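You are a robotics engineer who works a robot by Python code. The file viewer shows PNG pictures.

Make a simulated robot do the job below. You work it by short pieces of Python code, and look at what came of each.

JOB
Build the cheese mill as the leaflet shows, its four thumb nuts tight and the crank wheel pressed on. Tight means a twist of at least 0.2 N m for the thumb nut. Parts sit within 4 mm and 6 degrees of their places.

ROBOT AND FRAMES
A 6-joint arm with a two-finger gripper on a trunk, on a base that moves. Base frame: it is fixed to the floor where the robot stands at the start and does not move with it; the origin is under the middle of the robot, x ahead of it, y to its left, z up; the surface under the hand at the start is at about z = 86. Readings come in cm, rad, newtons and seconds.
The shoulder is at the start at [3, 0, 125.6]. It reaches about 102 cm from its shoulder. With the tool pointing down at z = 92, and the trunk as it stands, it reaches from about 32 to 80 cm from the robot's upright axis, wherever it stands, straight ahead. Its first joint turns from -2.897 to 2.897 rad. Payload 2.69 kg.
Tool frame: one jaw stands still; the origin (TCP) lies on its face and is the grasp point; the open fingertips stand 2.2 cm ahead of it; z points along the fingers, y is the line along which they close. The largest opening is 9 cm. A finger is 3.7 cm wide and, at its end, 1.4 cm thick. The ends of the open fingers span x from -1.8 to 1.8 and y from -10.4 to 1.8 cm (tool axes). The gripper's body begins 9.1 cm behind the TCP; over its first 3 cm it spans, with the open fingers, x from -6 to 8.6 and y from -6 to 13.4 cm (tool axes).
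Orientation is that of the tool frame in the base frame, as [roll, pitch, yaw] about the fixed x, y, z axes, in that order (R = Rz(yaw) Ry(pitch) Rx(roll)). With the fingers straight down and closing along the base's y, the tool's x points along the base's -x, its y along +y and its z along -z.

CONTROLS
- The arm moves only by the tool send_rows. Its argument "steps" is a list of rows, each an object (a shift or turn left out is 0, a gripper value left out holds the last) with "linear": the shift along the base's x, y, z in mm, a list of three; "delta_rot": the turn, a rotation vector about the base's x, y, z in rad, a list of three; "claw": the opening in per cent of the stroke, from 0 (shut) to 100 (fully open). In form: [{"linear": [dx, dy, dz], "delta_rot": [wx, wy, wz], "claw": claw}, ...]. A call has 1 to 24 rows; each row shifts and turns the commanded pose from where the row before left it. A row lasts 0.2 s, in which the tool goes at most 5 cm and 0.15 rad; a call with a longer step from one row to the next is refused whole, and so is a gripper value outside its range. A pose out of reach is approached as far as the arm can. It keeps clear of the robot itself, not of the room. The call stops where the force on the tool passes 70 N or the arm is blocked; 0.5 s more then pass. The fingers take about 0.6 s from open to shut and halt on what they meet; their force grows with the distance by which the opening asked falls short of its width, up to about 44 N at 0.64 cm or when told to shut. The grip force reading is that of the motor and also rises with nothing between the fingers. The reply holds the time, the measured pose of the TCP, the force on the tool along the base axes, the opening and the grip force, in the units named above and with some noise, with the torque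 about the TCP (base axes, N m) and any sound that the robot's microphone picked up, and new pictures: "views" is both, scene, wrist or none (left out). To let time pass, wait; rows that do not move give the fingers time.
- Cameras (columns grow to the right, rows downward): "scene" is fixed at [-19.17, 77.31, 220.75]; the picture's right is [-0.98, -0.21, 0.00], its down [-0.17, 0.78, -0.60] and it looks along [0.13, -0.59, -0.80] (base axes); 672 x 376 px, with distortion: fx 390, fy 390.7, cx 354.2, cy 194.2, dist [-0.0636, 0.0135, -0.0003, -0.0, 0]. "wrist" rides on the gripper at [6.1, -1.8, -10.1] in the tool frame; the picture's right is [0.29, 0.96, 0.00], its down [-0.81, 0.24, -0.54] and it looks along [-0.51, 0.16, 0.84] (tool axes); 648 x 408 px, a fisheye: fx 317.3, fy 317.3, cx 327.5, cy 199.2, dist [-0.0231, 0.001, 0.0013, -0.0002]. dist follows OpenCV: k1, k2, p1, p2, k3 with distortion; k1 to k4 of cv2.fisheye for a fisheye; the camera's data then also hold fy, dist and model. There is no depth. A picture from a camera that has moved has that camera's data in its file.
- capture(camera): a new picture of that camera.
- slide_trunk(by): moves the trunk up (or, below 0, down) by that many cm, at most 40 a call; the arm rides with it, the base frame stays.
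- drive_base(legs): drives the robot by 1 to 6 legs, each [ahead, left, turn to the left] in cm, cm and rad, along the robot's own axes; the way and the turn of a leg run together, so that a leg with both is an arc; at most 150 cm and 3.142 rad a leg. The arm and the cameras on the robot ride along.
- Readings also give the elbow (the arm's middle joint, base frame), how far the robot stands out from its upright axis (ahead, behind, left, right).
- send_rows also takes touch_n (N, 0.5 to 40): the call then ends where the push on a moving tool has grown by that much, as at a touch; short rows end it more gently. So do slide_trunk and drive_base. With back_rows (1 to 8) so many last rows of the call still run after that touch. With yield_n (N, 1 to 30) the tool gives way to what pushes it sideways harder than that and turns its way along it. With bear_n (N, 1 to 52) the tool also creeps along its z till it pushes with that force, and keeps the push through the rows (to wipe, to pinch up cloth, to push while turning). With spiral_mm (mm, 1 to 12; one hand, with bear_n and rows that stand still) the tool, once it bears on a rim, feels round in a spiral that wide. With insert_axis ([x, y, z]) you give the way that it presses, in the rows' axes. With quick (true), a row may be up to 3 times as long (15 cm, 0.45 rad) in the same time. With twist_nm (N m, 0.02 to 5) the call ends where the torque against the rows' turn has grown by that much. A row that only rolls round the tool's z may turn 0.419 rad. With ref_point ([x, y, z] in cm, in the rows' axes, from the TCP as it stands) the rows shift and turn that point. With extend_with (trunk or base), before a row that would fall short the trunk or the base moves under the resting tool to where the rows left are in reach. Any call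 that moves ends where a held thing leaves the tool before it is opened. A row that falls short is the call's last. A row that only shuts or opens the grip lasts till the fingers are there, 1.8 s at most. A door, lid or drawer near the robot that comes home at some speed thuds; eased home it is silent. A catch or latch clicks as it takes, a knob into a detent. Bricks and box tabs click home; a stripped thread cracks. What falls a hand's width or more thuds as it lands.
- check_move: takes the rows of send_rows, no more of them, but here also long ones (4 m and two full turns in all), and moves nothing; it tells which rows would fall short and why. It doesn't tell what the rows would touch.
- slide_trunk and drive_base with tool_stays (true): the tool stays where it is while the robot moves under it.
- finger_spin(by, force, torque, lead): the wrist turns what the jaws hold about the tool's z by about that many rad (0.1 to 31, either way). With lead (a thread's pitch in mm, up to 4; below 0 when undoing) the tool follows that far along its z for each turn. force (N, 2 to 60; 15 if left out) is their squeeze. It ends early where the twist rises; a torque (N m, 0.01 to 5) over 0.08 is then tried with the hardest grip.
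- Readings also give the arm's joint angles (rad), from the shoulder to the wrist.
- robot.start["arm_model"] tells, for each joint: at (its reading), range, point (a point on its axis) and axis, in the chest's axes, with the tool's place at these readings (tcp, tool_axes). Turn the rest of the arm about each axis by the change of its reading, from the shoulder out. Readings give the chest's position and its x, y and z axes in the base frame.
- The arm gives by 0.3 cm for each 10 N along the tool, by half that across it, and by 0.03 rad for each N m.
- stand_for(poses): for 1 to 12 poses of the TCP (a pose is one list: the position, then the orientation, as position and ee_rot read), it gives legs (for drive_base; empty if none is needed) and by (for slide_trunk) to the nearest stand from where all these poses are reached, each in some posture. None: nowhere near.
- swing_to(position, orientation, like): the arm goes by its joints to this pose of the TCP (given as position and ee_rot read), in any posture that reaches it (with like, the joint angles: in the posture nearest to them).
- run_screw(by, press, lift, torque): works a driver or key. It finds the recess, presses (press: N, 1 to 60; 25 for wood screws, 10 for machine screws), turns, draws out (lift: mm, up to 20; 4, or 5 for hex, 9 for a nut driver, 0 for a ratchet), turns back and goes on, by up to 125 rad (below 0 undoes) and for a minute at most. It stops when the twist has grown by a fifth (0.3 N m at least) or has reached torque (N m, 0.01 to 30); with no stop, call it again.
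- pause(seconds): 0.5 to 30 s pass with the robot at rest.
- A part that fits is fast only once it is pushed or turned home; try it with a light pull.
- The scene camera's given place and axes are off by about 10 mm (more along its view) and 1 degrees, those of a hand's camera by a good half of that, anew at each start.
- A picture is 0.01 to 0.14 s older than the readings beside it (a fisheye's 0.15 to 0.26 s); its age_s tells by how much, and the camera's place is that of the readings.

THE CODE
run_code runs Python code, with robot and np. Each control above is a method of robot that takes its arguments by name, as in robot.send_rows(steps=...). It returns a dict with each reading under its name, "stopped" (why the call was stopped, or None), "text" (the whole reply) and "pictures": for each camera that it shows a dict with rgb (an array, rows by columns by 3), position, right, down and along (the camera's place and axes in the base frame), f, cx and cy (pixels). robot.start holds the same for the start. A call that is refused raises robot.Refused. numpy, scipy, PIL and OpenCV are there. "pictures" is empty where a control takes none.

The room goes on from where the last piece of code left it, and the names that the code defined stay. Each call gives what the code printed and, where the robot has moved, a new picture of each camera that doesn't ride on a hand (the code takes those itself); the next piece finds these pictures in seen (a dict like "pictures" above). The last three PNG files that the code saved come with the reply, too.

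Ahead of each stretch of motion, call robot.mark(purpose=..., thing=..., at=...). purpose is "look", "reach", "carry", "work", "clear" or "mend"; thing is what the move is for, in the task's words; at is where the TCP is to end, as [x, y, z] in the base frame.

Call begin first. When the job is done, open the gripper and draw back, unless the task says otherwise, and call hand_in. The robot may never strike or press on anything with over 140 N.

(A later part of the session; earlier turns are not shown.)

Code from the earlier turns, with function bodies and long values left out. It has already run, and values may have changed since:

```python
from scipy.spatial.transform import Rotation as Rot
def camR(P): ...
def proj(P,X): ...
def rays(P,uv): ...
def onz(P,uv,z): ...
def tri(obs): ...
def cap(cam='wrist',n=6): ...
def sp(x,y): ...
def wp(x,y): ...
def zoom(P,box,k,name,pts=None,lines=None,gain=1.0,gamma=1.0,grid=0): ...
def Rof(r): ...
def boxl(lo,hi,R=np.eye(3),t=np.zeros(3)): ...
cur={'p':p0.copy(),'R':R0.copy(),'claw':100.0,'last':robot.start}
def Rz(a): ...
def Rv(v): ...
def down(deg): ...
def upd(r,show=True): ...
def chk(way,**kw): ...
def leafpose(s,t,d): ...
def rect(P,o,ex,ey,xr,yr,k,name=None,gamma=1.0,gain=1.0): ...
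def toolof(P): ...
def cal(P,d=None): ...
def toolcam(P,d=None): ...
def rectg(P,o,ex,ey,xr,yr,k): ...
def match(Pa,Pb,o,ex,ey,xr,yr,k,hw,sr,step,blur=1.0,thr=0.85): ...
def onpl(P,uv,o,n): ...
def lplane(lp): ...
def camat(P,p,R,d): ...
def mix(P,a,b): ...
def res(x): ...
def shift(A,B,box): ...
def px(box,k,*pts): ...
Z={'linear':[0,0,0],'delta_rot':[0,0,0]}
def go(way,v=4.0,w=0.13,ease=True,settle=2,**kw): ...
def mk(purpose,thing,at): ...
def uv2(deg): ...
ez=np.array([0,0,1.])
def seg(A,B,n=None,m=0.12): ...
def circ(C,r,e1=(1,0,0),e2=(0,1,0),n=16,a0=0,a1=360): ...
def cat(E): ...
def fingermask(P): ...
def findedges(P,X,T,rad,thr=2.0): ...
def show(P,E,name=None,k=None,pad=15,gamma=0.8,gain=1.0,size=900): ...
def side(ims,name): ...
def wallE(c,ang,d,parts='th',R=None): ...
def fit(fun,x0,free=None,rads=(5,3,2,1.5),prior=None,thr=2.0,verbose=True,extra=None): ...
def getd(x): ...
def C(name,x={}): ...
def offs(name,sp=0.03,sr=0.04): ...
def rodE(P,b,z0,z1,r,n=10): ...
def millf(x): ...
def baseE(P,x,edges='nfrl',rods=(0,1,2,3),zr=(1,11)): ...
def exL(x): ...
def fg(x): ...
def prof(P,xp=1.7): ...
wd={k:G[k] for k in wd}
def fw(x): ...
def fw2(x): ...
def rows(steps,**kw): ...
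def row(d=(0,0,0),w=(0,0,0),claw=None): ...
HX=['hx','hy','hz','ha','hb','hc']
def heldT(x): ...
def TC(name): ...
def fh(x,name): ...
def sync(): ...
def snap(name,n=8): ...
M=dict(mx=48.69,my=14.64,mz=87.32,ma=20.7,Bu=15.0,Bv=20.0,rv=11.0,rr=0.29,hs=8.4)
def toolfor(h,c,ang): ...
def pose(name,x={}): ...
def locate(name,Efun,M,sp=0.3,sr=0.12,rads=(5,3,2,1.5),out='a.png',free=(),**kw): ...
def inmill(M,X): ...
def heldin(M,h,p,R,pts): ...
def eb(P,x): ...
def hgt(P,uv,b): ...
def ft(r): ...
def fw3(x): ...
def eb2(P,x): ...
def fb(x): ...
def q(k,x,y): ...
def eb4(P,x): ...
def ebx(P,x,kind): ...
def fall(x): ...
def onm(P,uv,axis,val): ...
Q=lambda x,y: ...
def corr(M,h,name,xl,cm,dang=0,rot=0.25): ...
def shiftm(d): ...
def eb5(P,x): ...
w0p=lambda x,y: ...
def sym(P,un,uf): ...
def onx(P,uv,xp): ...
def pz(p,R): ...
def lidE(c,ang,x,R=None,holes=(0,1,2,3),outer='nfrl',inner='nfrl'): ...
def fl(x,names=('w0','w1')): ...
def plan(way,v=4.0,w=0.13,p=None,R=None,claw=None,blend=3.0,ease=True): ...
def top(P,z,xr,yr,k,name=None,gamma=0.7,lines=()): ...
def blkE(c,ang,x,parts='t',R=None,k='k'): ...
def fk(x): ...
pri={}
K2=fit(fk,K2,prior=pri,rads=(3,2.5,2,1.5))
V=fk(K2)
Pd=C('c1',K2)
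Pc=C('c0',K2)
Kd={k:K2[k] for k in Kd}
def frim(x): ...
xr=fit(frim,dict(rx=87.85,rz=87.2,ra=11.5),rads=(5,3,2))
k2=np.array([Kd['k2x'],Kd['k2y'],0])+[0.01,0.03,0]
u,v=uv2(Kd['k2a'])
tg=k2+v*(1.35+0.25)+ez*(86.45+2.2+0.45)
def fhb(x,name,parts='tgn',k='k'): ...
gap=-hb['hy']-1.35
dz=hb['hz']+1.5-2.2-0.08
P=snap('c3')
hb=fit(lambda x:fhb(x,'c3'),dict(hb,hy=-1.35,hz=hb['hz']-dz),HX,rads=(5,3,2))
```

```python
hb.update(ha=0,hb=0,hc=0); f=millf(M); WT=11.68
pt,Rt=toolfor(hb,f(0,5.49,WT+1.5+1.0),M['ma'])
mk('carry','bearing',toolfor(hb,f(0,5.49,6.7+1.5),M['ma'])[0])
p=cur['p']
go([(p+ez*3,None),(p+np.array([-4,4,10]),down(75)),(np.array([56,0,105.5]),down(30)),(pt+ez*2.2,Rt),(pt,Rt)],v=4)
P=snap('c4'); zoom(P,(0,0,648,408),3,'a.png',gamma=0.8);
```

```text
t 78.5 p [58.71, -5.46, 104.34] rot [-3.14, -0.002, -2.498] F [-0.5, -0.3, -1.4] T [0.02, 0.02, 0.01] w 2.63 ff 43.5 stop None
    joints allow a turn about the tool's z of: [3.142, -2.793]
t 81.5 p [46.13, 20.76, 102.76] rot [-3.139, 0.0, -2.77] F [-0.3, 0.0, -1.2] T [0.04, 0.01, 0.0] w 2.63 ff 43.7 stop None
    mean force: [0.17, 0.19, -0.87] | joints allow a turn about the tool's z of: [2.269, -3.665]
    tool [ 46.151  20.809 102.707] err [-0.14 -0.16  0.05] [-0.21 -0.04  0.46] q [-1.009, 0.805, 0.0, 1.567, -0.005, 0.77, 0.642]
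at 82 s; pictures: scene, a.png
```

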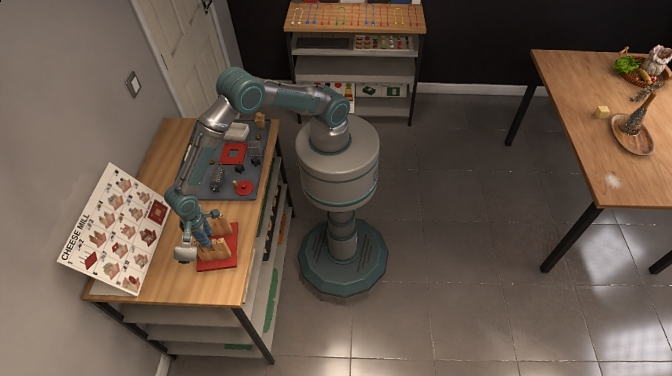

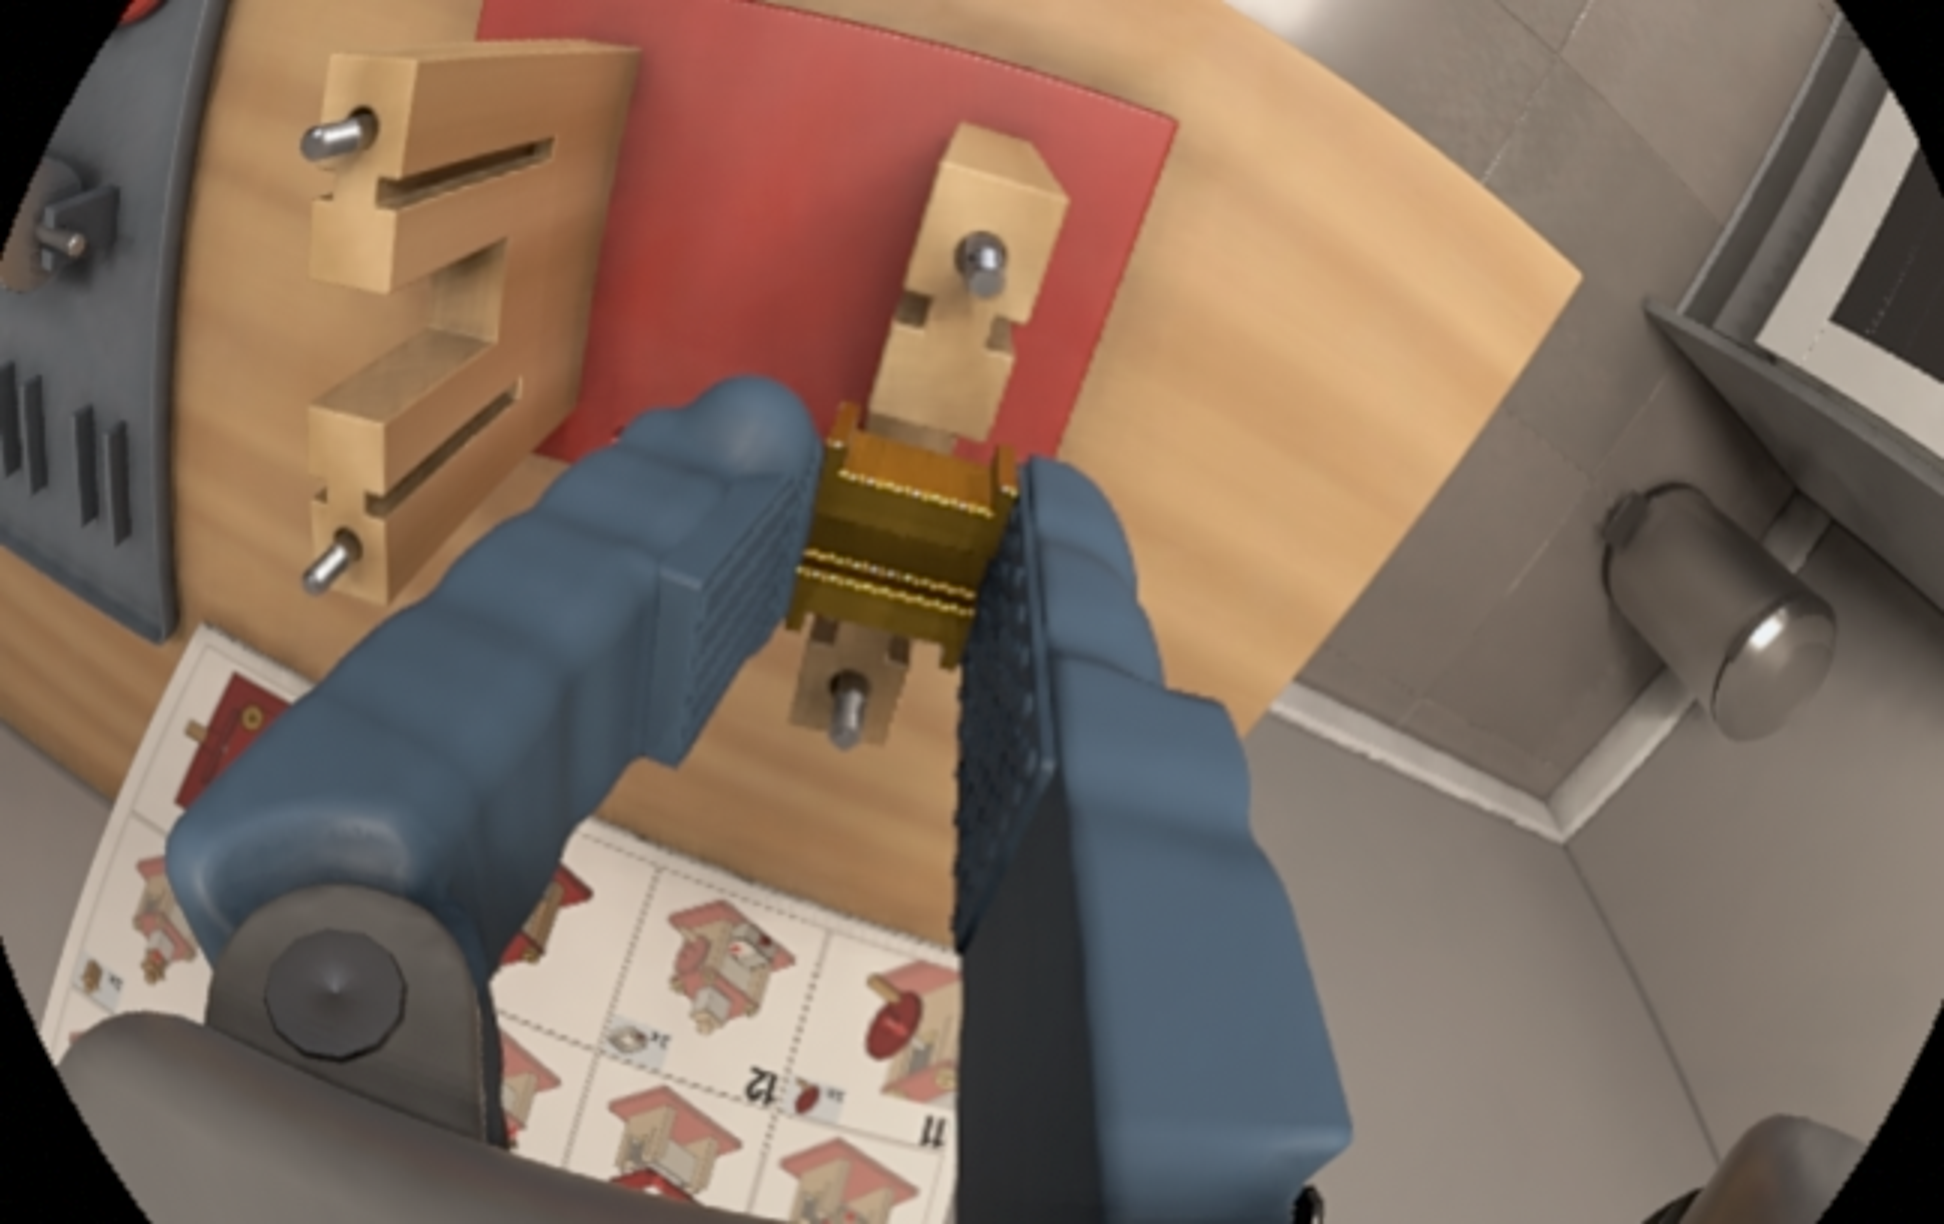

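```python
def go(way,v=4.0,w=0.135,ease=True,settle=2,**kw):
    rws,pe,Re,ce=plan(way,v,w,ease=ease)
    if len(rws)+settle>24:
        r2=plan(way,min(v*1.2,4.85) if v>2.5 else v,0.148,ease=ease)[0]
        if len(r2)<=24: rws=r2
    n=len(rws); chunks=[rws[i:i+24] for i in range(0,n,24)]
    if len(chunks[-1])+settle<=24: chunks[-1]=chunks[-1]+[dict(Z) for _ in range(settle)]
    else: chunks.append([dict(Z) for _ in range(settle)])
    for ch in chunks:
        r=robot.send_rows(steps=ch,**kw); upd(r)
        if r['stopped']: break
    cur['claw']=ce; cur['aim']=(pe,Re); sync()
    print('    tool',cur['p'],'err',np.round(cur['p']-pe,2),np.round(np.degrees(Rot.from_matrix(cur['R']@Re.T).as_rotvec()),2),'q',r['joint angles'])
    return r
def prongE(c,ang,d,s,parts='tg',zoff=0):
    u,v=uv2(ang); f=lambda a,b,z=0:np.array(c)+u*a+v*b+ez*z
    W,t,sl,g0,g1,gd=d['W']/2,d['t']/2,d['sl']/2,d['g0'],d['g1'],d['gd']; E=[]
    if 'e' in parts: E.append(seg(f(s*W,-t),f(s*W,t)))
    if 's' in parts: E.append(seg(f(s*sl,-t),f(s*sl,t),8))
    for q_ in (-1,1):
        if 'o' in parts: E.append(seg(f(s*W,q_*t),f(s*g1,q_*t),8))
        if 'i' in parts: E.append(seg(f(s*g0,q_*t),f(s*sl,q_*t),6))
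        if 'g' in parts: E+=[seg(f(s*g0,q_*t),f(s*g0,q_*(t-gd)),2,0.35),seg(f(s*g1,q_*t),f(s*g1,q_*(t-gd)),2,0.35),seg(f(s*g0,q_*(t-gd)),f(s*g1,q_*(t-gd)),2,0.35)]
    return E
def wc(x,k): 
    return millf(x)(x[k+'u'],x[k+'v'],x['WT']),x['ma']+x[k+'a']
M.update(Lu=0,Lv=5.49,La=0,Ru=0,Rv=-5.49,Ra=0,WT=11.68); M.update(wd)
def e4(P,x):
    f=millf(x); a,b=7.5,9.975
    return prongE(*wc(x,'L'),x,-1,'esoig')+prongE(*wc(x,'L'),x,1,'eo')+prongE(*wc(x,'R'),x,-1,'esoig')+prongE(*wc(x,'R'),x,1,'esoig')+[seg(f(-a,2),f(-a,b),10,0.05),seg(f(-a,b),f(2,b),10)]+baseE(P,x,'',(0,1,2,3),(12.0,12.75))
xl=locate('c4',e4,M,out='a.png',free=('Lu','Lv','La','Ru','Rv','Ra','WT'),sr=0.1,rads=(6,4,2,1.5))
hb=fit(lambda x:fhb(x,'c4','tn'),hb,HX,rads=(3,2)); show(*fhb(hb,'c4','tn')[0],'b.png',gamma=0.6,size=700)
print(*heldin(M,hb,*pose('c4',xl),[(0,0,-1.5),(0,0,0)]))
```

```text
c4_x=-0.133(0.02) c4_y=-0.056(0.01) c4_z=0.335(0.11) c4_a=-0.042(0.08) c4_b=0.055(0.07) c4_c=0.478(0.07) Lu=-0.172(0.02) Lv=5.389(0.01) La=0.284(0.09) Ru=-0.124(0.01) Rv=-5.465(0.01) Ra=0.323(0.10) WT=12.038(0.12) | n [243] med 0.17
hx=0.023(0.02) hy=-1.358(0.01) hz=0.837(0.05) ha=-1.562(0.84) hb=2.865(0.33) hc=-0.812(0.32) | n [39] med 0.1
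[[-0.385  5.382 13.163]
 [-0.307  5.349 14.66 ]] [1.314 2.984 1.741]
at 82 s; pictures: a.png, b.png
```

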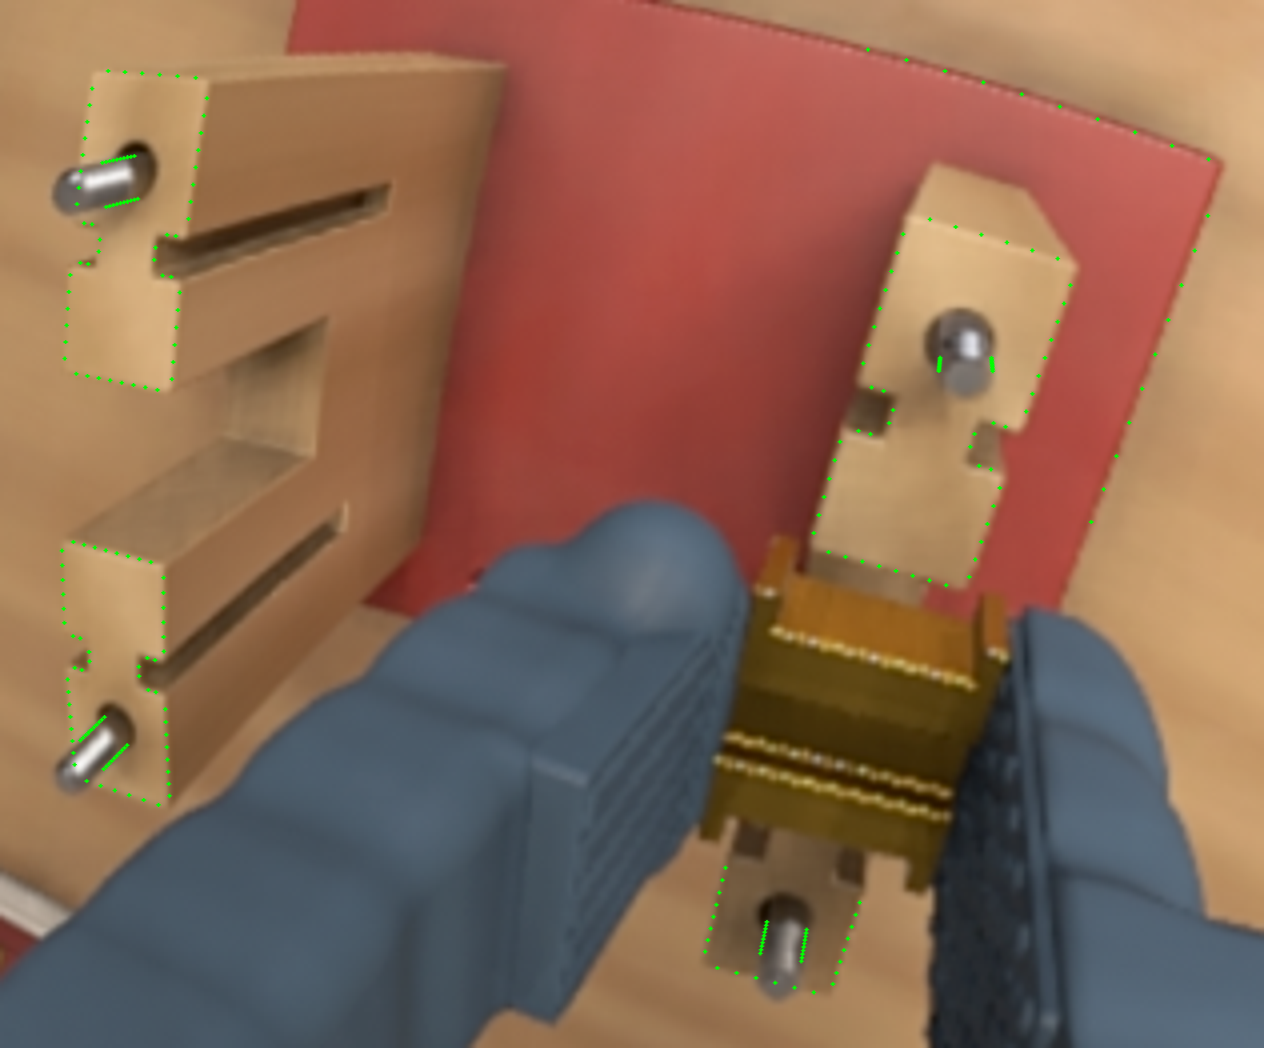

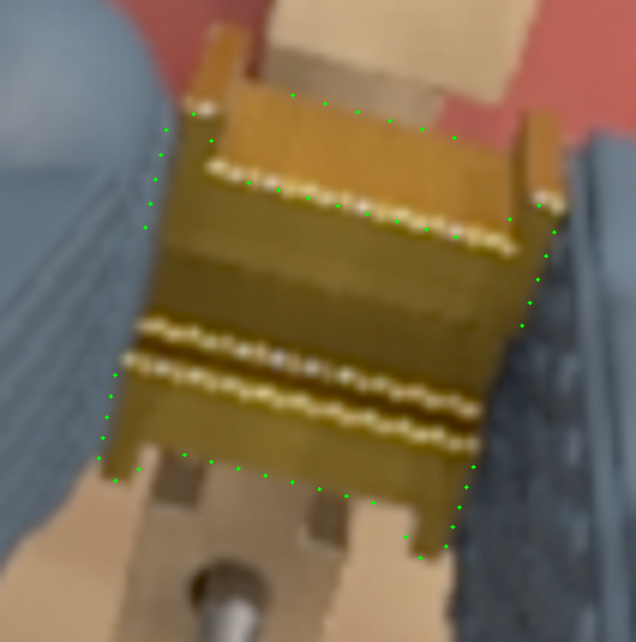

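```python
def nudge(d=(0,0,0),yaw=0,piv=(0,0,0),rot=None,v=0.35,**kw):
    "shift in mill axes; turn about a point given in tool coords"
    dR=Rz(np.radians(yaw)) if rot is None else Rv(shiftm(np.radians(rot)))
    c=cur['p']+cur['R']@np.array(piv,float); Rn=dR@cur['R']
    return go([(c+shiftm(d)-Rn@np.array(piv,float),Rn)],v=v,w=0.02,**kw)
hb.update(hx=0.07,hy=-1.335,hz=0.87,ha=0,hb=0,hc=0)
nudge((0.2,0,-0.8),-0.65,(0,-1.33,0))
P=snap('c5')
def relwall(name,Efun,k,h,H,out=None):
    xl=locate(name,Efun,M,out=out,free=('Lu','Lv','La','Ru','Rv','Ra','WT'),sr=0.1,rads=(6,4,2,1.5),verbose=False)
    X,a_=heldin(M,h,*pose(name,xl),[(0,0,-H)]); d=X[0]-[xl[k+'u'],xl[k+'v'],xl['WT']]
    print('held bottom - slot mouth',d,'angles',a_-[0,0,xl[k+'a']]); return xl,d,a_-[0,0,xl[k+'a']]
xl,d,a_=relwall('c5',e4,'L',hb,1.48)
zoom(P,(250,100,370,260),8,'a.png',gamma=0.7);
```

```text
t 82.8 p [46.48, 21.07, 102.09] rot [-3.137, -0.003, -2.787] F [-0.5, -0.3, -0.3] T [0.0, -0.03, 0.02] w 2.63 ff 43.8 stop None
    mean force: [-0.24, 0.02, -1.16] | joints allow a turn about the tool's z of: [2.269, -3.665]
    tool [ 46.575  21.083 101.984] err [0.22 0.2  0.08] [-0.04  0.13 -0.38] q [-1.004, 0.826, 0.0, 1.548, -0.003, 0.77, 0.654]
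held bottom - slot mouth [ 0.272 -0.04   0.4  ] angles [-0.248  0.145 -0.227]
at 83 s; pictures: scene, a.png
```

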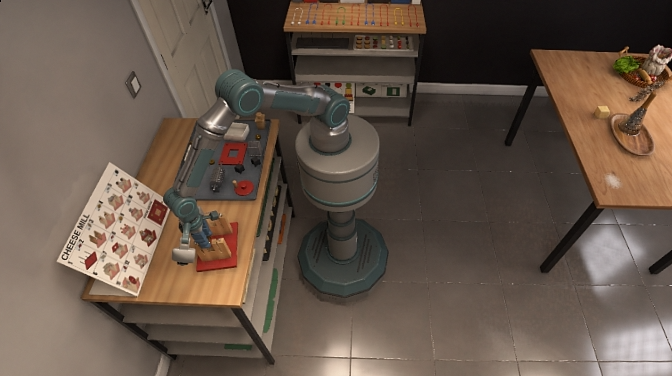

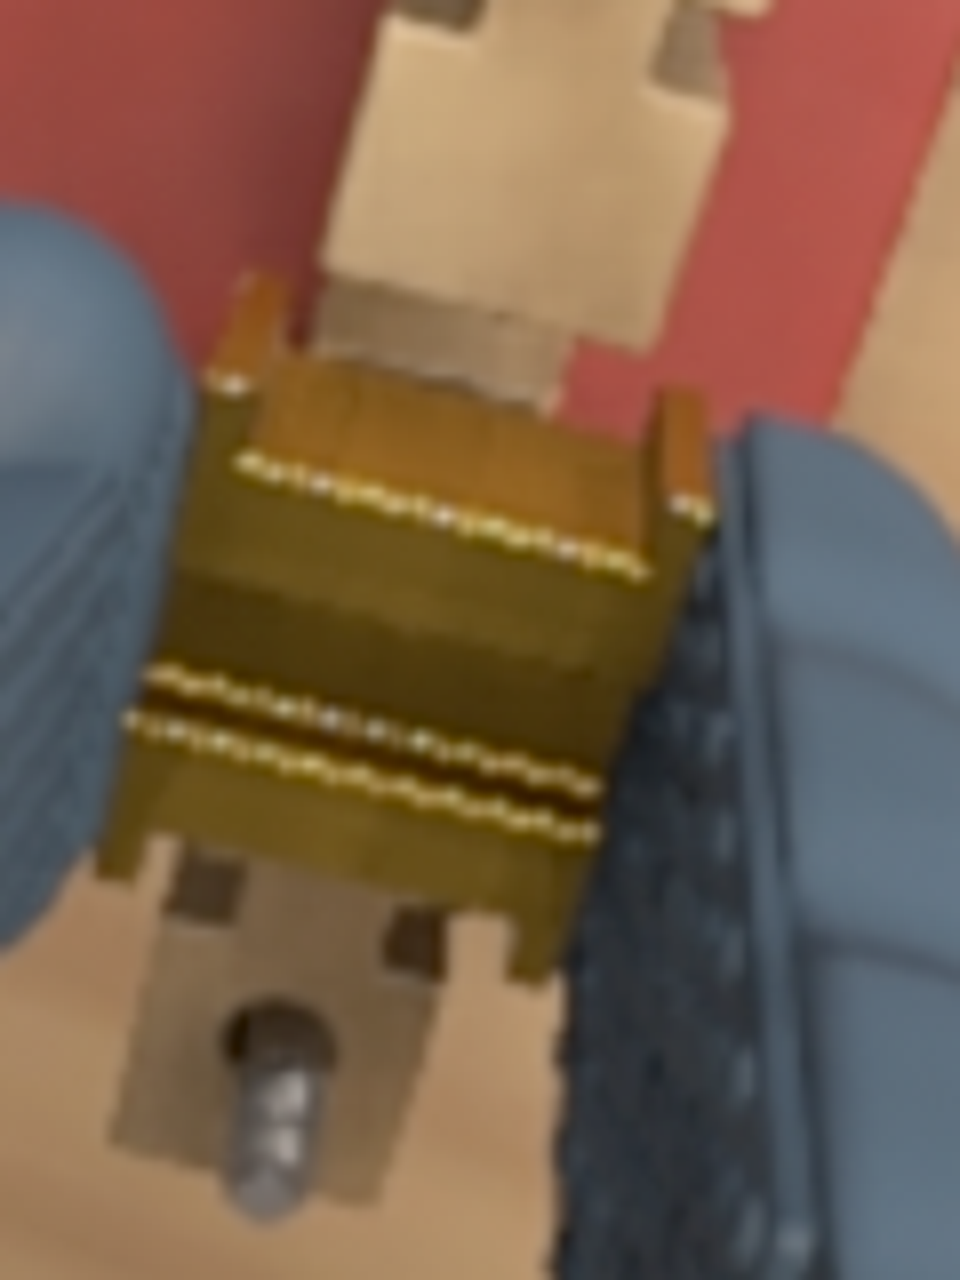

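```python
nudge((-0.27,0.04,-0.15),v=0.16)
P=snap('c6'); xl,d,a_=relwall('c6',e4,'L',hb,1.48)
if np.abs(d[:2]).max()<0.07:
    r=rows([row(shiftm((-d[0],-d[1],-0.15)))]+[row(-ez*0.3)]*4,touch_n=4); ft(r)
    P=snap('c7'); xl,d,a_=relwall('c7',e4,'L',hb,1.48)
zoom(P,(250,100,370,260),8,'a.png',gamma=0.7);
```

```text
t 83.9 p [46.28, 20.79, 101.93] rot [-3.137, -0.003, -2.787] F [0.1, 0.9, 0.7] T [-0.01, 0.01, -0.01] w 2.63 ff 43.8 stop None
    mean force: [-0.81, 0.28, -0.14] | joints allow a turn about the tool's z of: [2.269, -3.665]
    tool [ 46.294  20.778 101.857] err [-0.01 -0.25  0.02] [-0.07 -0.03  0.02] q [-1.005, 0.82, 0.0, 1.56, -0.003, 0.761, 0.656]
held bottom - slot mouth [-0.063 -0.11   0.304] angles [-0.233  0.131 -0.435]
at 84 s; pictures: scene, a.png
```

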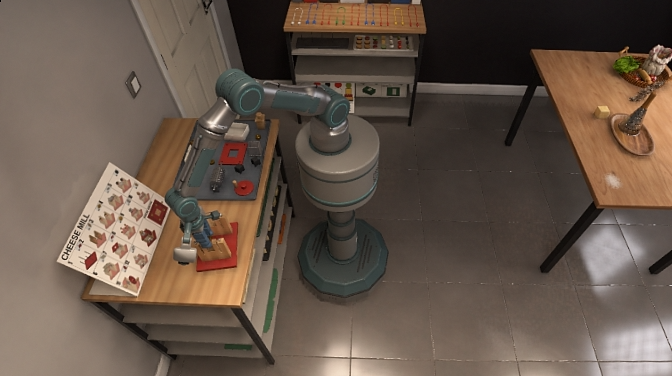

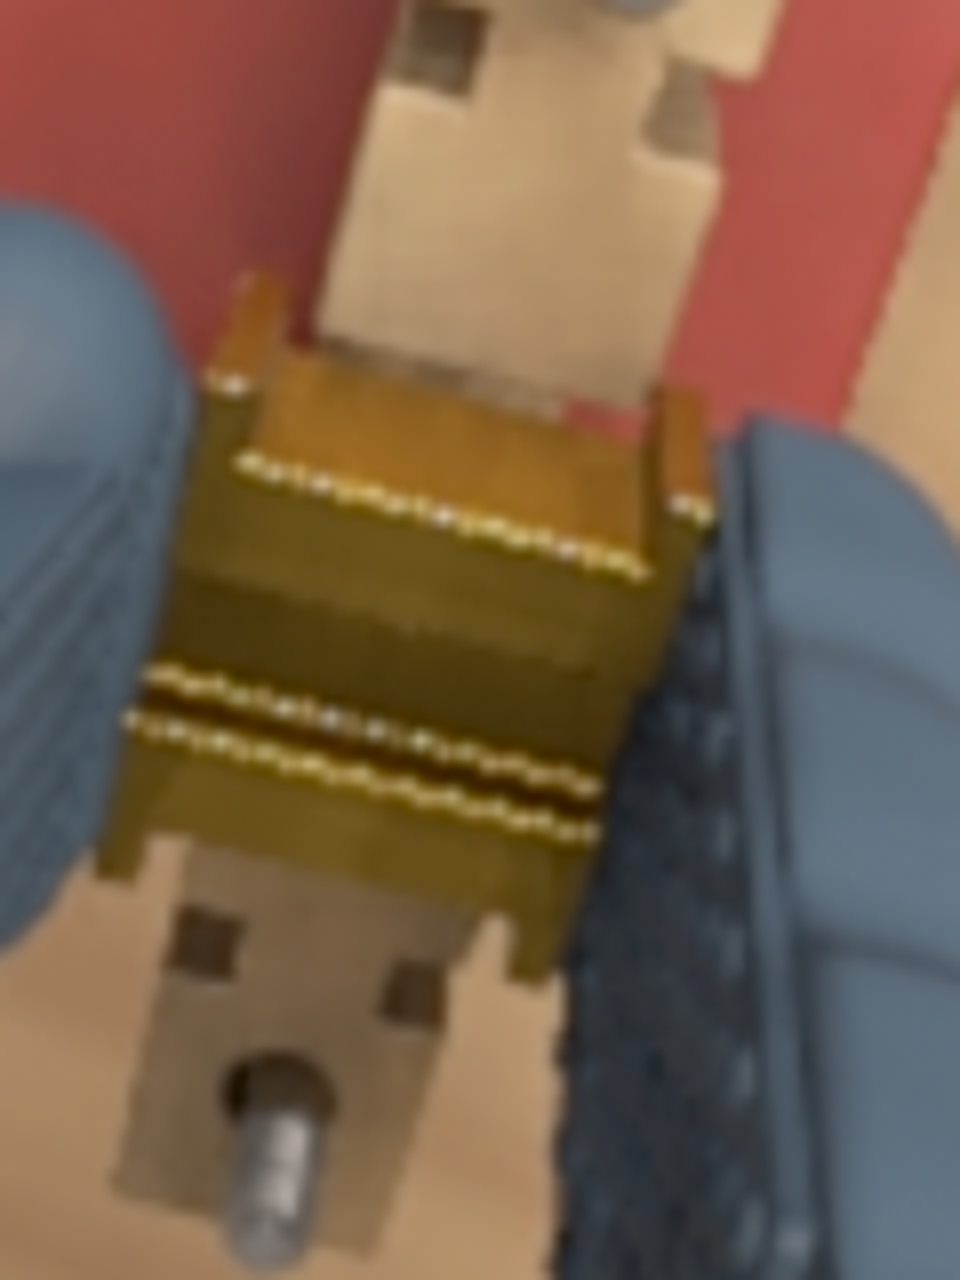

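```python
r=rows([row(shiftm((0.035,0.07,-0.05))),row(-ez*0.1)]+[row(-ez*0.3)]*4,touch_n=4); ft(r)
P=snap('c7'); xl,d,a_=relwall('c7',e4,'L',hb,1.48)
zoom(P,(250,100,370,260),8,'a.png',gamma=0.7);
```

```text
t 85.3 p [46.42, 20.99, 101.56] rot [-3.139, -0.003, -2.787] F [0.4, -0.7, -0.5] T [0.0, 0.05, 0.0] w 2.63 ff 44.1 stop stopped in row 5: the force on the tool changed by as much as was asked; the commanded pose now lies on the row's line, as far along as the tool got
    joints allow a turn about the tool's z of: [2.269, -3.665] | stopped in row 5: the force on the tool changed by as much as was asked; the commanded pose now lies on the row's line, as far along as the tool got
    tool [ 46.406  21.024 101.56 ]
    mill F [ 0.125 -0.797 -0.5  ] T [0.018 0.047 0.   ]
held bottom - slot mouth [0.03  0.026 0.095] angles [-0.2    0.102  0.09 ]
at 85 s; pictures: scene, a.png
```

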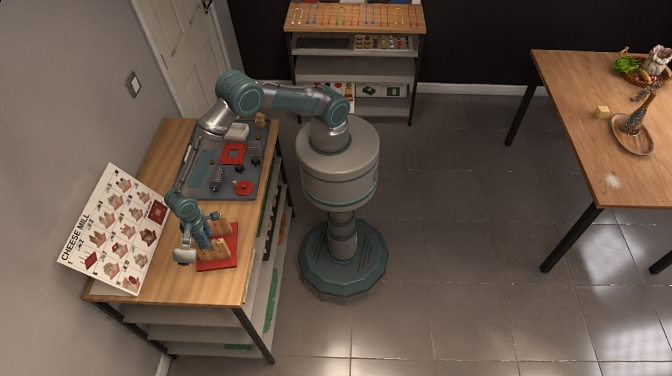

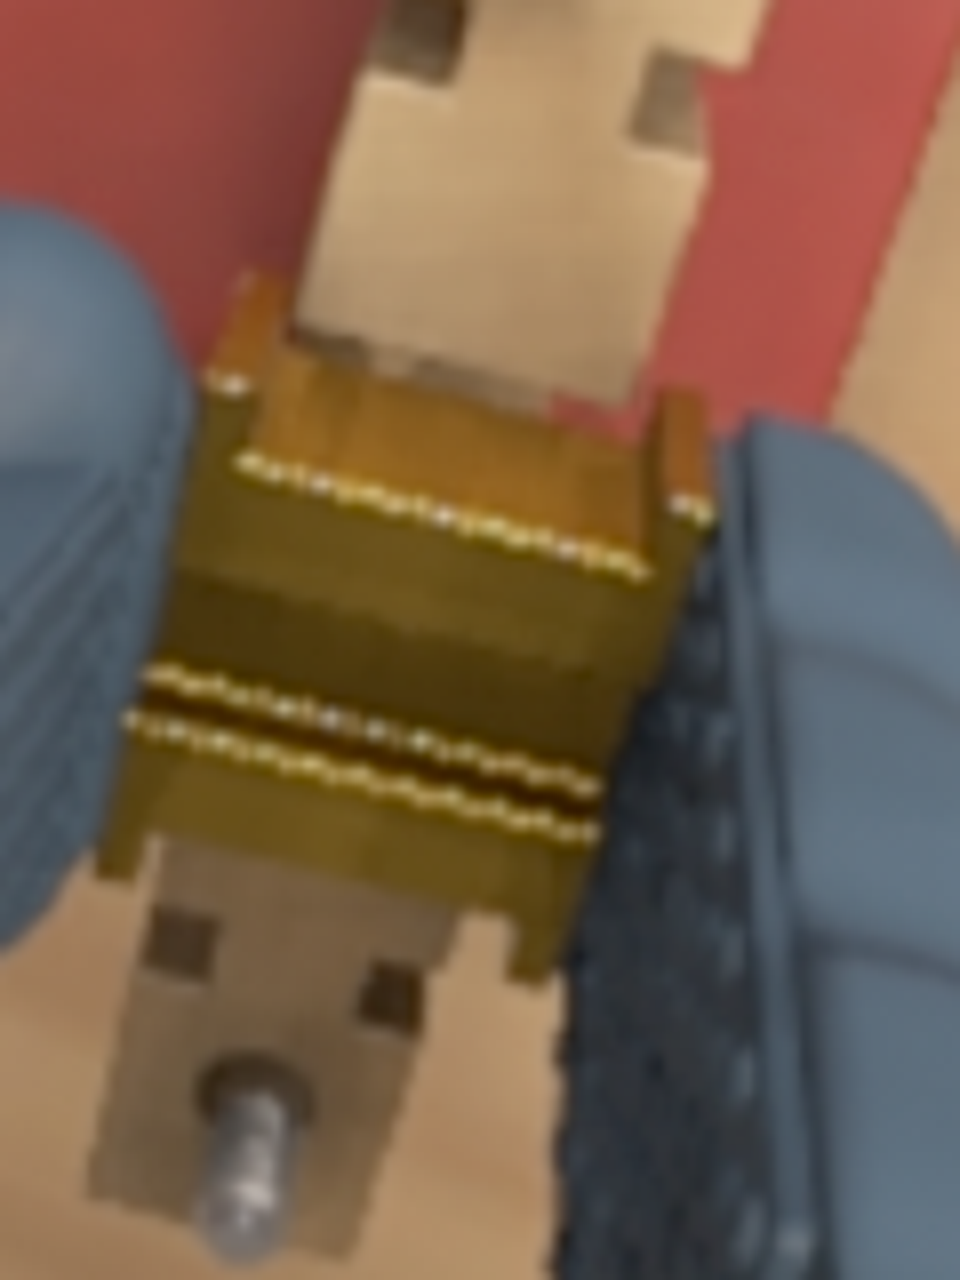

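```python
r=rows([row(shiftm((-0.03,-0.005,0.1))),row(shiftm((-0.05,-0.01,0))),row(-ez*0.15)]+[row(-ez*0.3)]*3,touch_n=4); ft(r)
P=snap('c8'); xl,d,a_=relwall('c8',e4,'L',hb,1.57)
zoom(P,(250,100,370,260),8,'a.png',gamma=0.7);
```

```text
t 86.9 p [46.19, 20.99, 100.58] rot [-3.137, -0.003, -2.787] F [0.9, -0.1, -0.7] T [0.01, 0.0, -0.01] w 2.63 ff 43.4 stop None
    joints allow a turn about the tool's z of: [2.269, -3.665]
    tool [ 46.205  20.968 100.604]
    mill F [ 0.805 -0.414 -0.7  ] T [ 0.009 -0.004 -0.01 ]
held bottom - slot mouth [-0.054 -0.077 -0.789] angles [-0.223  0.192  0.095]
at 87 s; pictures: scene, a.png
```

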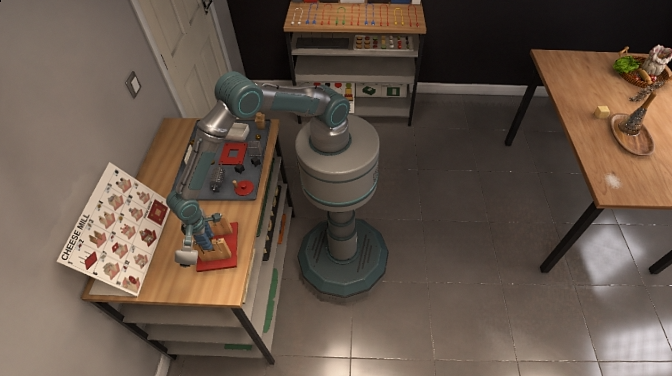

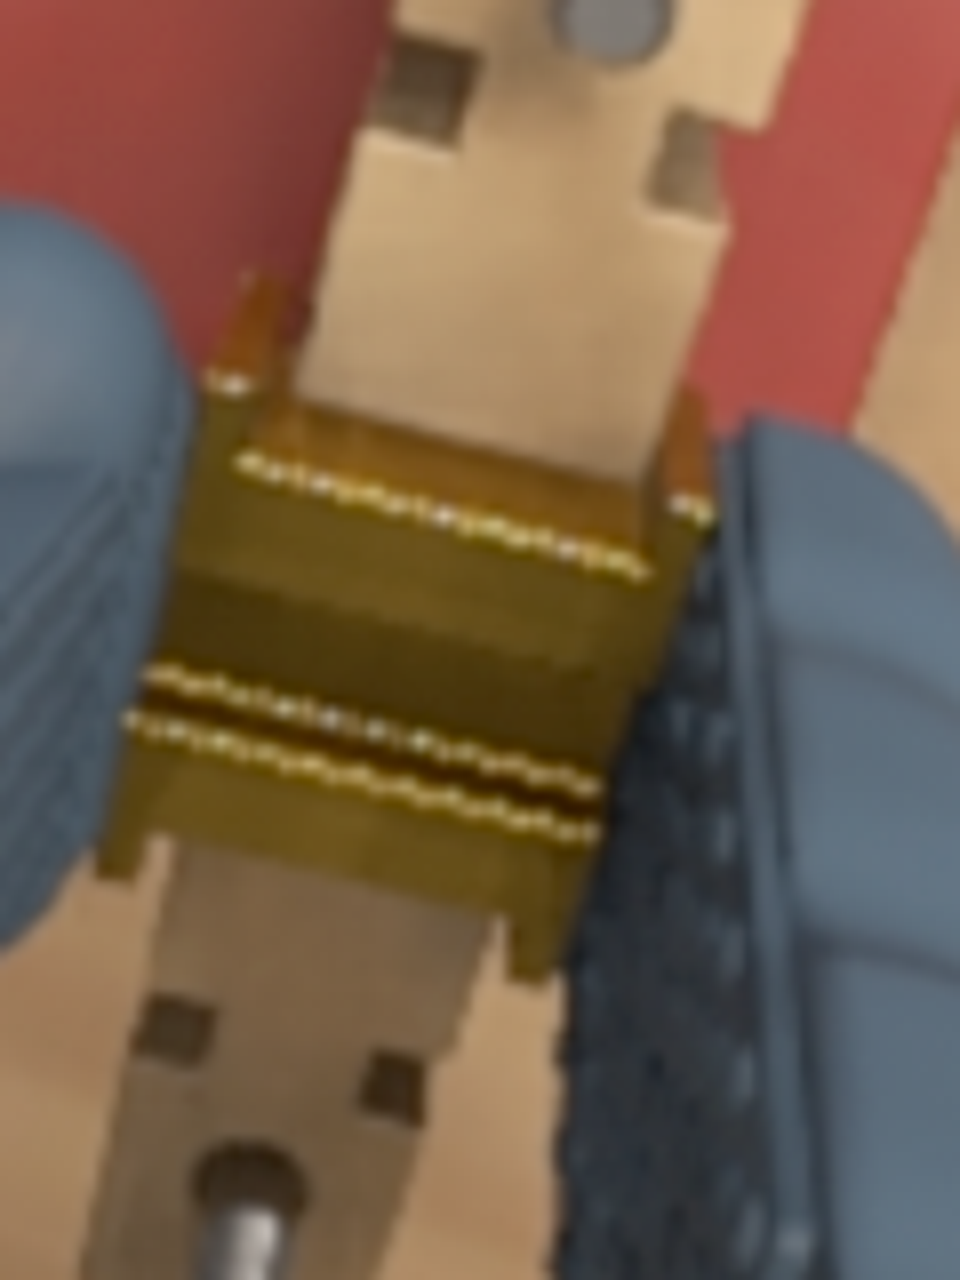

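```python
r=rows([row(shiftm((0,0.02,-0.5)))]+[row(-ez*0.5)]*6+[row(-ez*0.3)]*5,touch_n=6); ft(r)
P=snap('c9')
def e5(P,x):
    f=millf(x); a,b=7.5,9.975
    return prongE(*wc(x,'L'),x,-1,'esoig')+prongE(*wc(x,'L'),x,1,'esoi')+prongE(*wc(x,'R'),x,-1,'esoig')+prongE(*wc(x,'R'),x,1,'esoig')+[seg(f(-a,2),f(-a,b),10,0.05),seg(f(-a,b),f(-2,b),10)]
xl,d,a_=relwall('c9',e5,'L',hb,1.57)
zoom(P,(0,0,648,408),2,'a.png',gamma=0.7);
```

```text
t 89.7 p [46.2, 20.93, 96.69] rot [-3.137, -0.005, -2.787] F [-0.7, -0.5, -0.5] T [0.0, 0.0, 0.0] w 2.63 ff 44.0 stop stopped in row 12: the force on the tool changed by as much as was asked; the commanded pose now lies on the row's line, as far along as the tool got
    joints allow a turn about the tool's z of: [2.269, -3.665] | stopped in row 12: the force on the tool changed by as much as was asked; the commanded pose now lies on the row's line, as far along as the tool got
    tool [46.204 20.925 96.631]
    mill F [-0.832 -0.218 -0.5  ] T [0. 0. 0.]
held bottom - slot mouth [ 0.003 -0.034 -4.984] angles [-0.276  0.088  0.078]
at 90 s; pictures: scene, a.png
```

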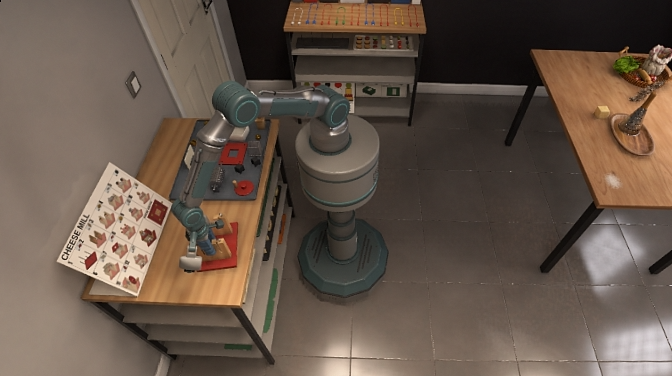

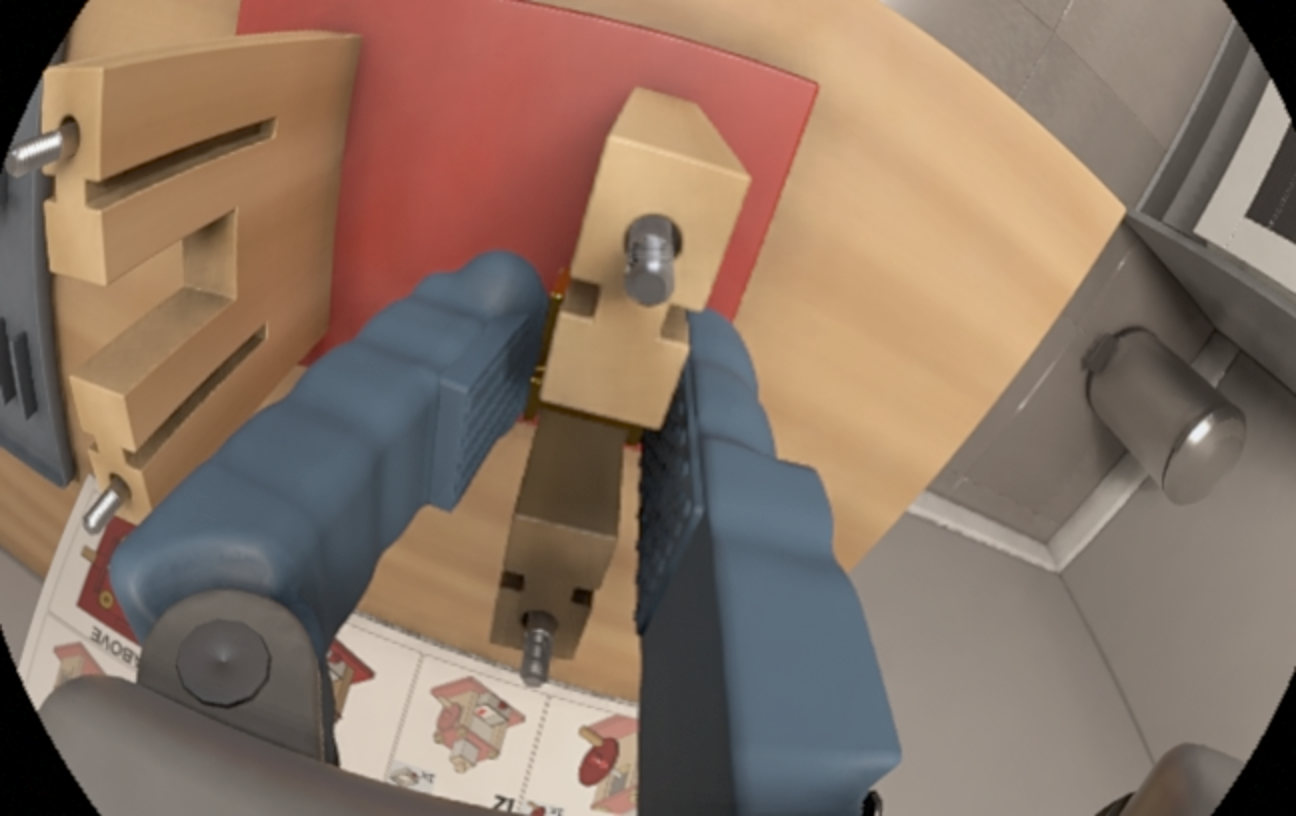

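```python
# walls in the present frame
acc=[]
for n_,fn in (('c4',e4),('c5',e4),('c6',e4),('c7',e4),('c9',e5)):
    xx_=locate(n_,fn,M,out=None,free=('Lu','Lv','La','Ru','Rv','Ra','WT'),sr=0.1,rads=(6,4,2,1.5),verbose=False)
    p1,R1=pose(n_,xx_); p2,R2=pose(n_); cl,cr=[p2+R2@R1.T@(wc(xx_,k)[0]-p1) for k in 'LR']
    acc.append(np.r_[cl,cr,M['ma']+(xx_['La']+xx_['Ra'])/2-xx_[n_+'_c']]); print(n_,acc[-1],np.linalg.norm(cl-cr))
acc=np.mean(acc,0); d_=acc[:3]-acc[3:6]; print(acc,np.degrees(np.arctan2(-d_[0],d_[1])))
u,v=uv2(M['ma']); p=cur['p'].copy()
mk('clear','bearing',p+ez*8)
rows([row(ez*0.05,claw=38),row(v*0.3,claw=42),row(ez*1.5),row(ez*3),row(ez*3)])
k1=np.array([Kd['k1x'],Kd['k1y'],87.95]); uk,vk=uv2(Kd['k1a'])
tg=k1-vk*0.5+ez*2.25
mk('reach','bearing',tg)
go([(np.array([56,0,105.5]),down(32),35),(tg+np.array([-3,4,8]),down(72),22),(tg+ez*1.2,down(Kd['k1a']),20)],v=4.3)
P=snap('d1'); zoom(P,(150,60,450,300),5,'a.png',gamma=0.65);
```

```text
c4 [46.738 19.618 99.253 50.561  9.46  99.249 20.675] 10.853849636417598
c5 [46.699 19.738 99.238 50.479  9.574 99.229 20.49 ] 10.844225811144897
c6 [46.708 19.614 99.209 50.534  9.453 99.217 20.678] 10.857641909224144
c7 [46.779 19.703 99.12  50.504  9.461 99.114 20.412] 10.898212401105756
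c9 [46.596 19.671 99.181 50.462  9.5   99.183 20.334] 10.880389829644729
[46.704 19.669 99.2   50.508  9.49  99.198 20.518] 20.491756871259057
t 91.6 p [46.3, 21.1, 104.03] rot [-3.137, -0.006, -2.787] F [0.3, -0.1, 0.2] T [-0.04, 0.03, 0.03] w 3.81 ff 0.0 stop None
    joints allow a turn about the tool's z of: [2.269, -3.665]
    tool [ 46.308  21.131 103.934]
t 97.1 p [84.28, -35.65, 91.57] rot [3.135, 0.001, -1.812] F [-0.5, 0.4, -0.1] T [0.01, -0.02, 0.01] w 1.89 ff 0.1 stop None
    mean force: [-0.27, -0.14, 0.12] | joints allow a turn about the tool's z of: [4.363, -1.571]
    tool [ 84.276 -35.65   91.493] err [-0.1   0.11  0.09] [ 0.09  0.33 -0.09] q [0.068, 1.201, 0.0, 1.063, 0.0, 0.878, -1.396]
at 97 s; pictures: scene, a.png
```

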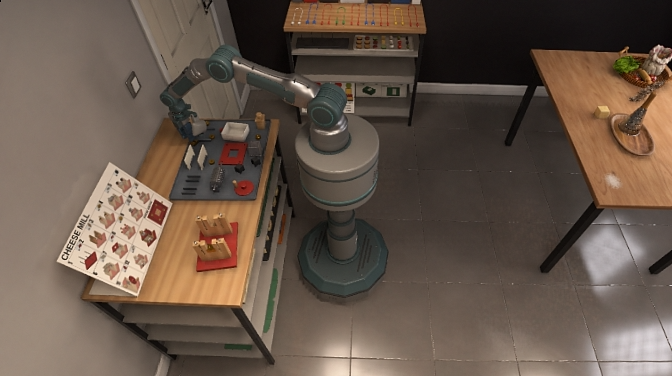

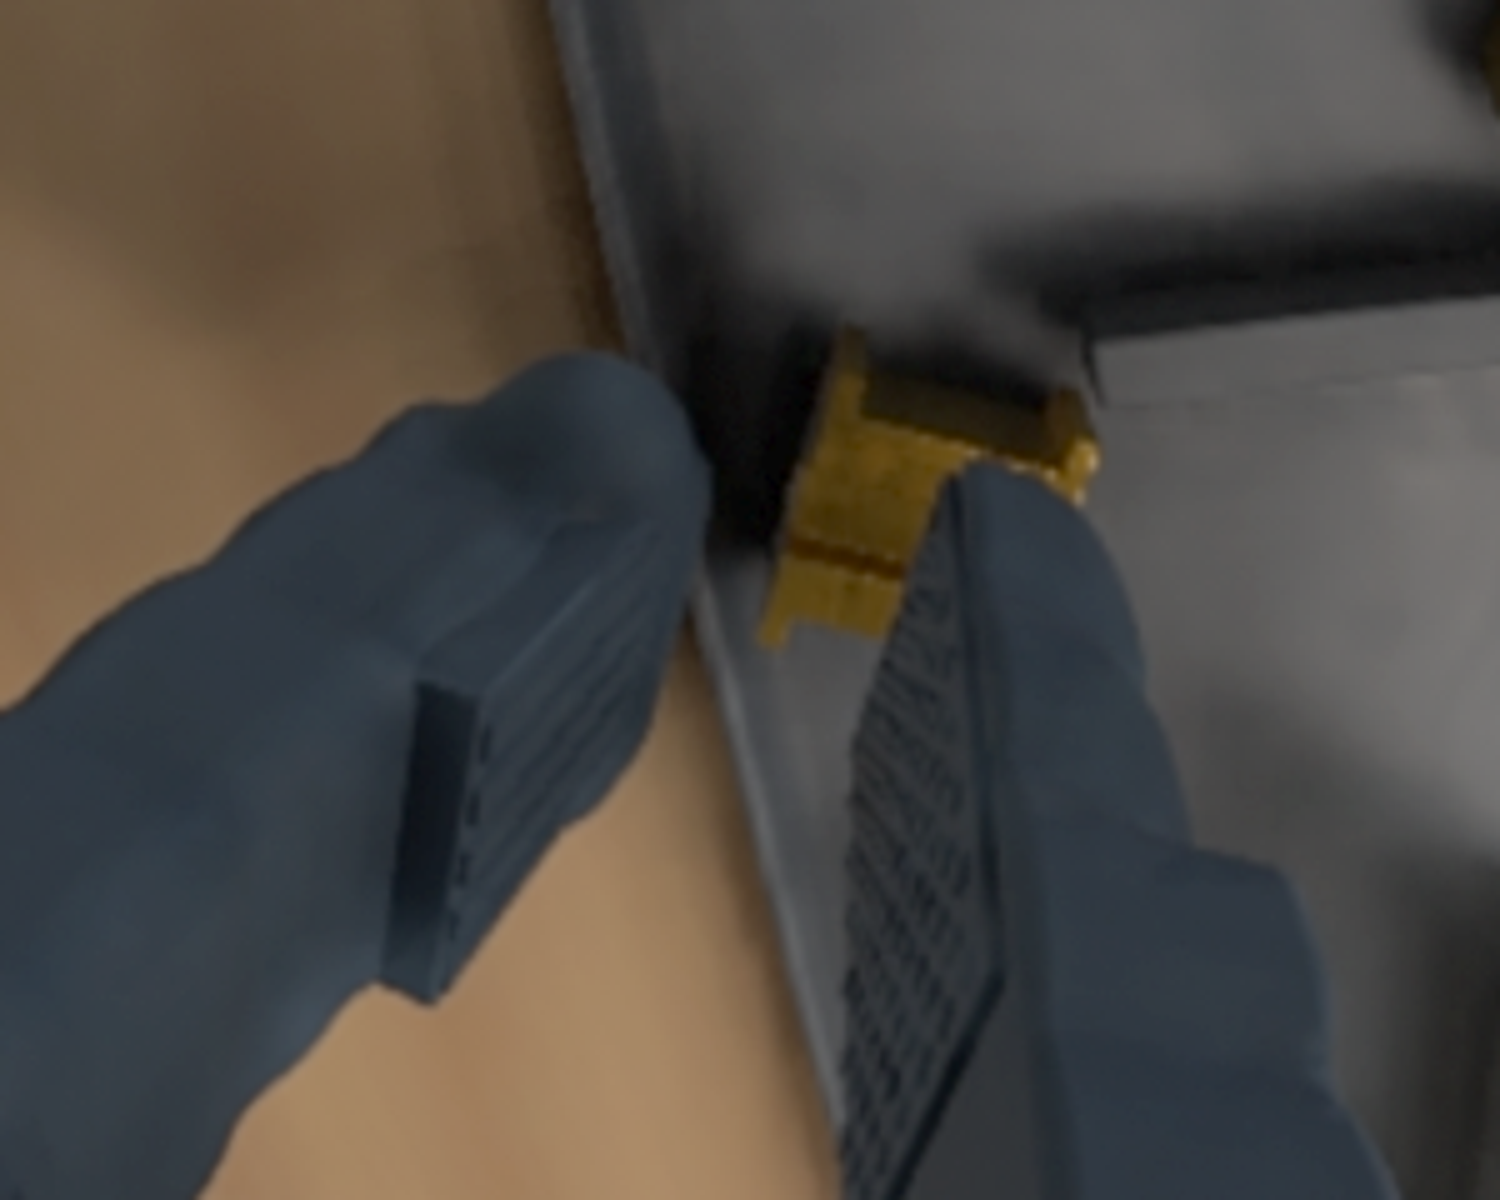

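```python
r=rows([row(-vk*0.3-ez*0.5)]+[row(-ez*0.3)]*5,touch_n=3)
assert r['stopped']
mk('work','bearing',cur['p']+vk*3.2)
r=rows([row()]+[row(vk*0.4)]+[row(vk*0.6)]*4+[row(vk*0.4),row()],bear_n=5)
P=snap('d2'); zoom(P,(150,60,450,300),5,'a.png',gamma=0.65);
```

```text
t 98.9 p [84.45, -35.67, 90.22] rot [3.137, 0.001, -1.814] F [1.1, -0.8, 2.1] T [-0.01, -0.02, 0.0] w 1.89 ff 0.0 stop stopped in row 6: the force on the tool changed by as much as was asked; the commanded pose now lies on the row's line, as far along as the tool got
    joints allow a turn about the tool's z of: [4.363, -1.571] | stopped in row 6: the force on the tool changed by as much as was asked; the commanded pose now lies on the row's line, as far along as the tool got
    tool [ 84.492 -35.641  90.232]
t 100.7 p [81.39, -34.91, 90.17] rot [3.141, -0.001, -1.81] F [1.1, -0.6, 7.2] T [-0.01, -0.02, -0.02] w 1.89 ff 0.1 stop None
    joints allow a turn about the tool's z of: [4.363, -1.571]
    tool [ 81.421 -34.931  90.127]
at 101 s; pictures: scene, a.png
```

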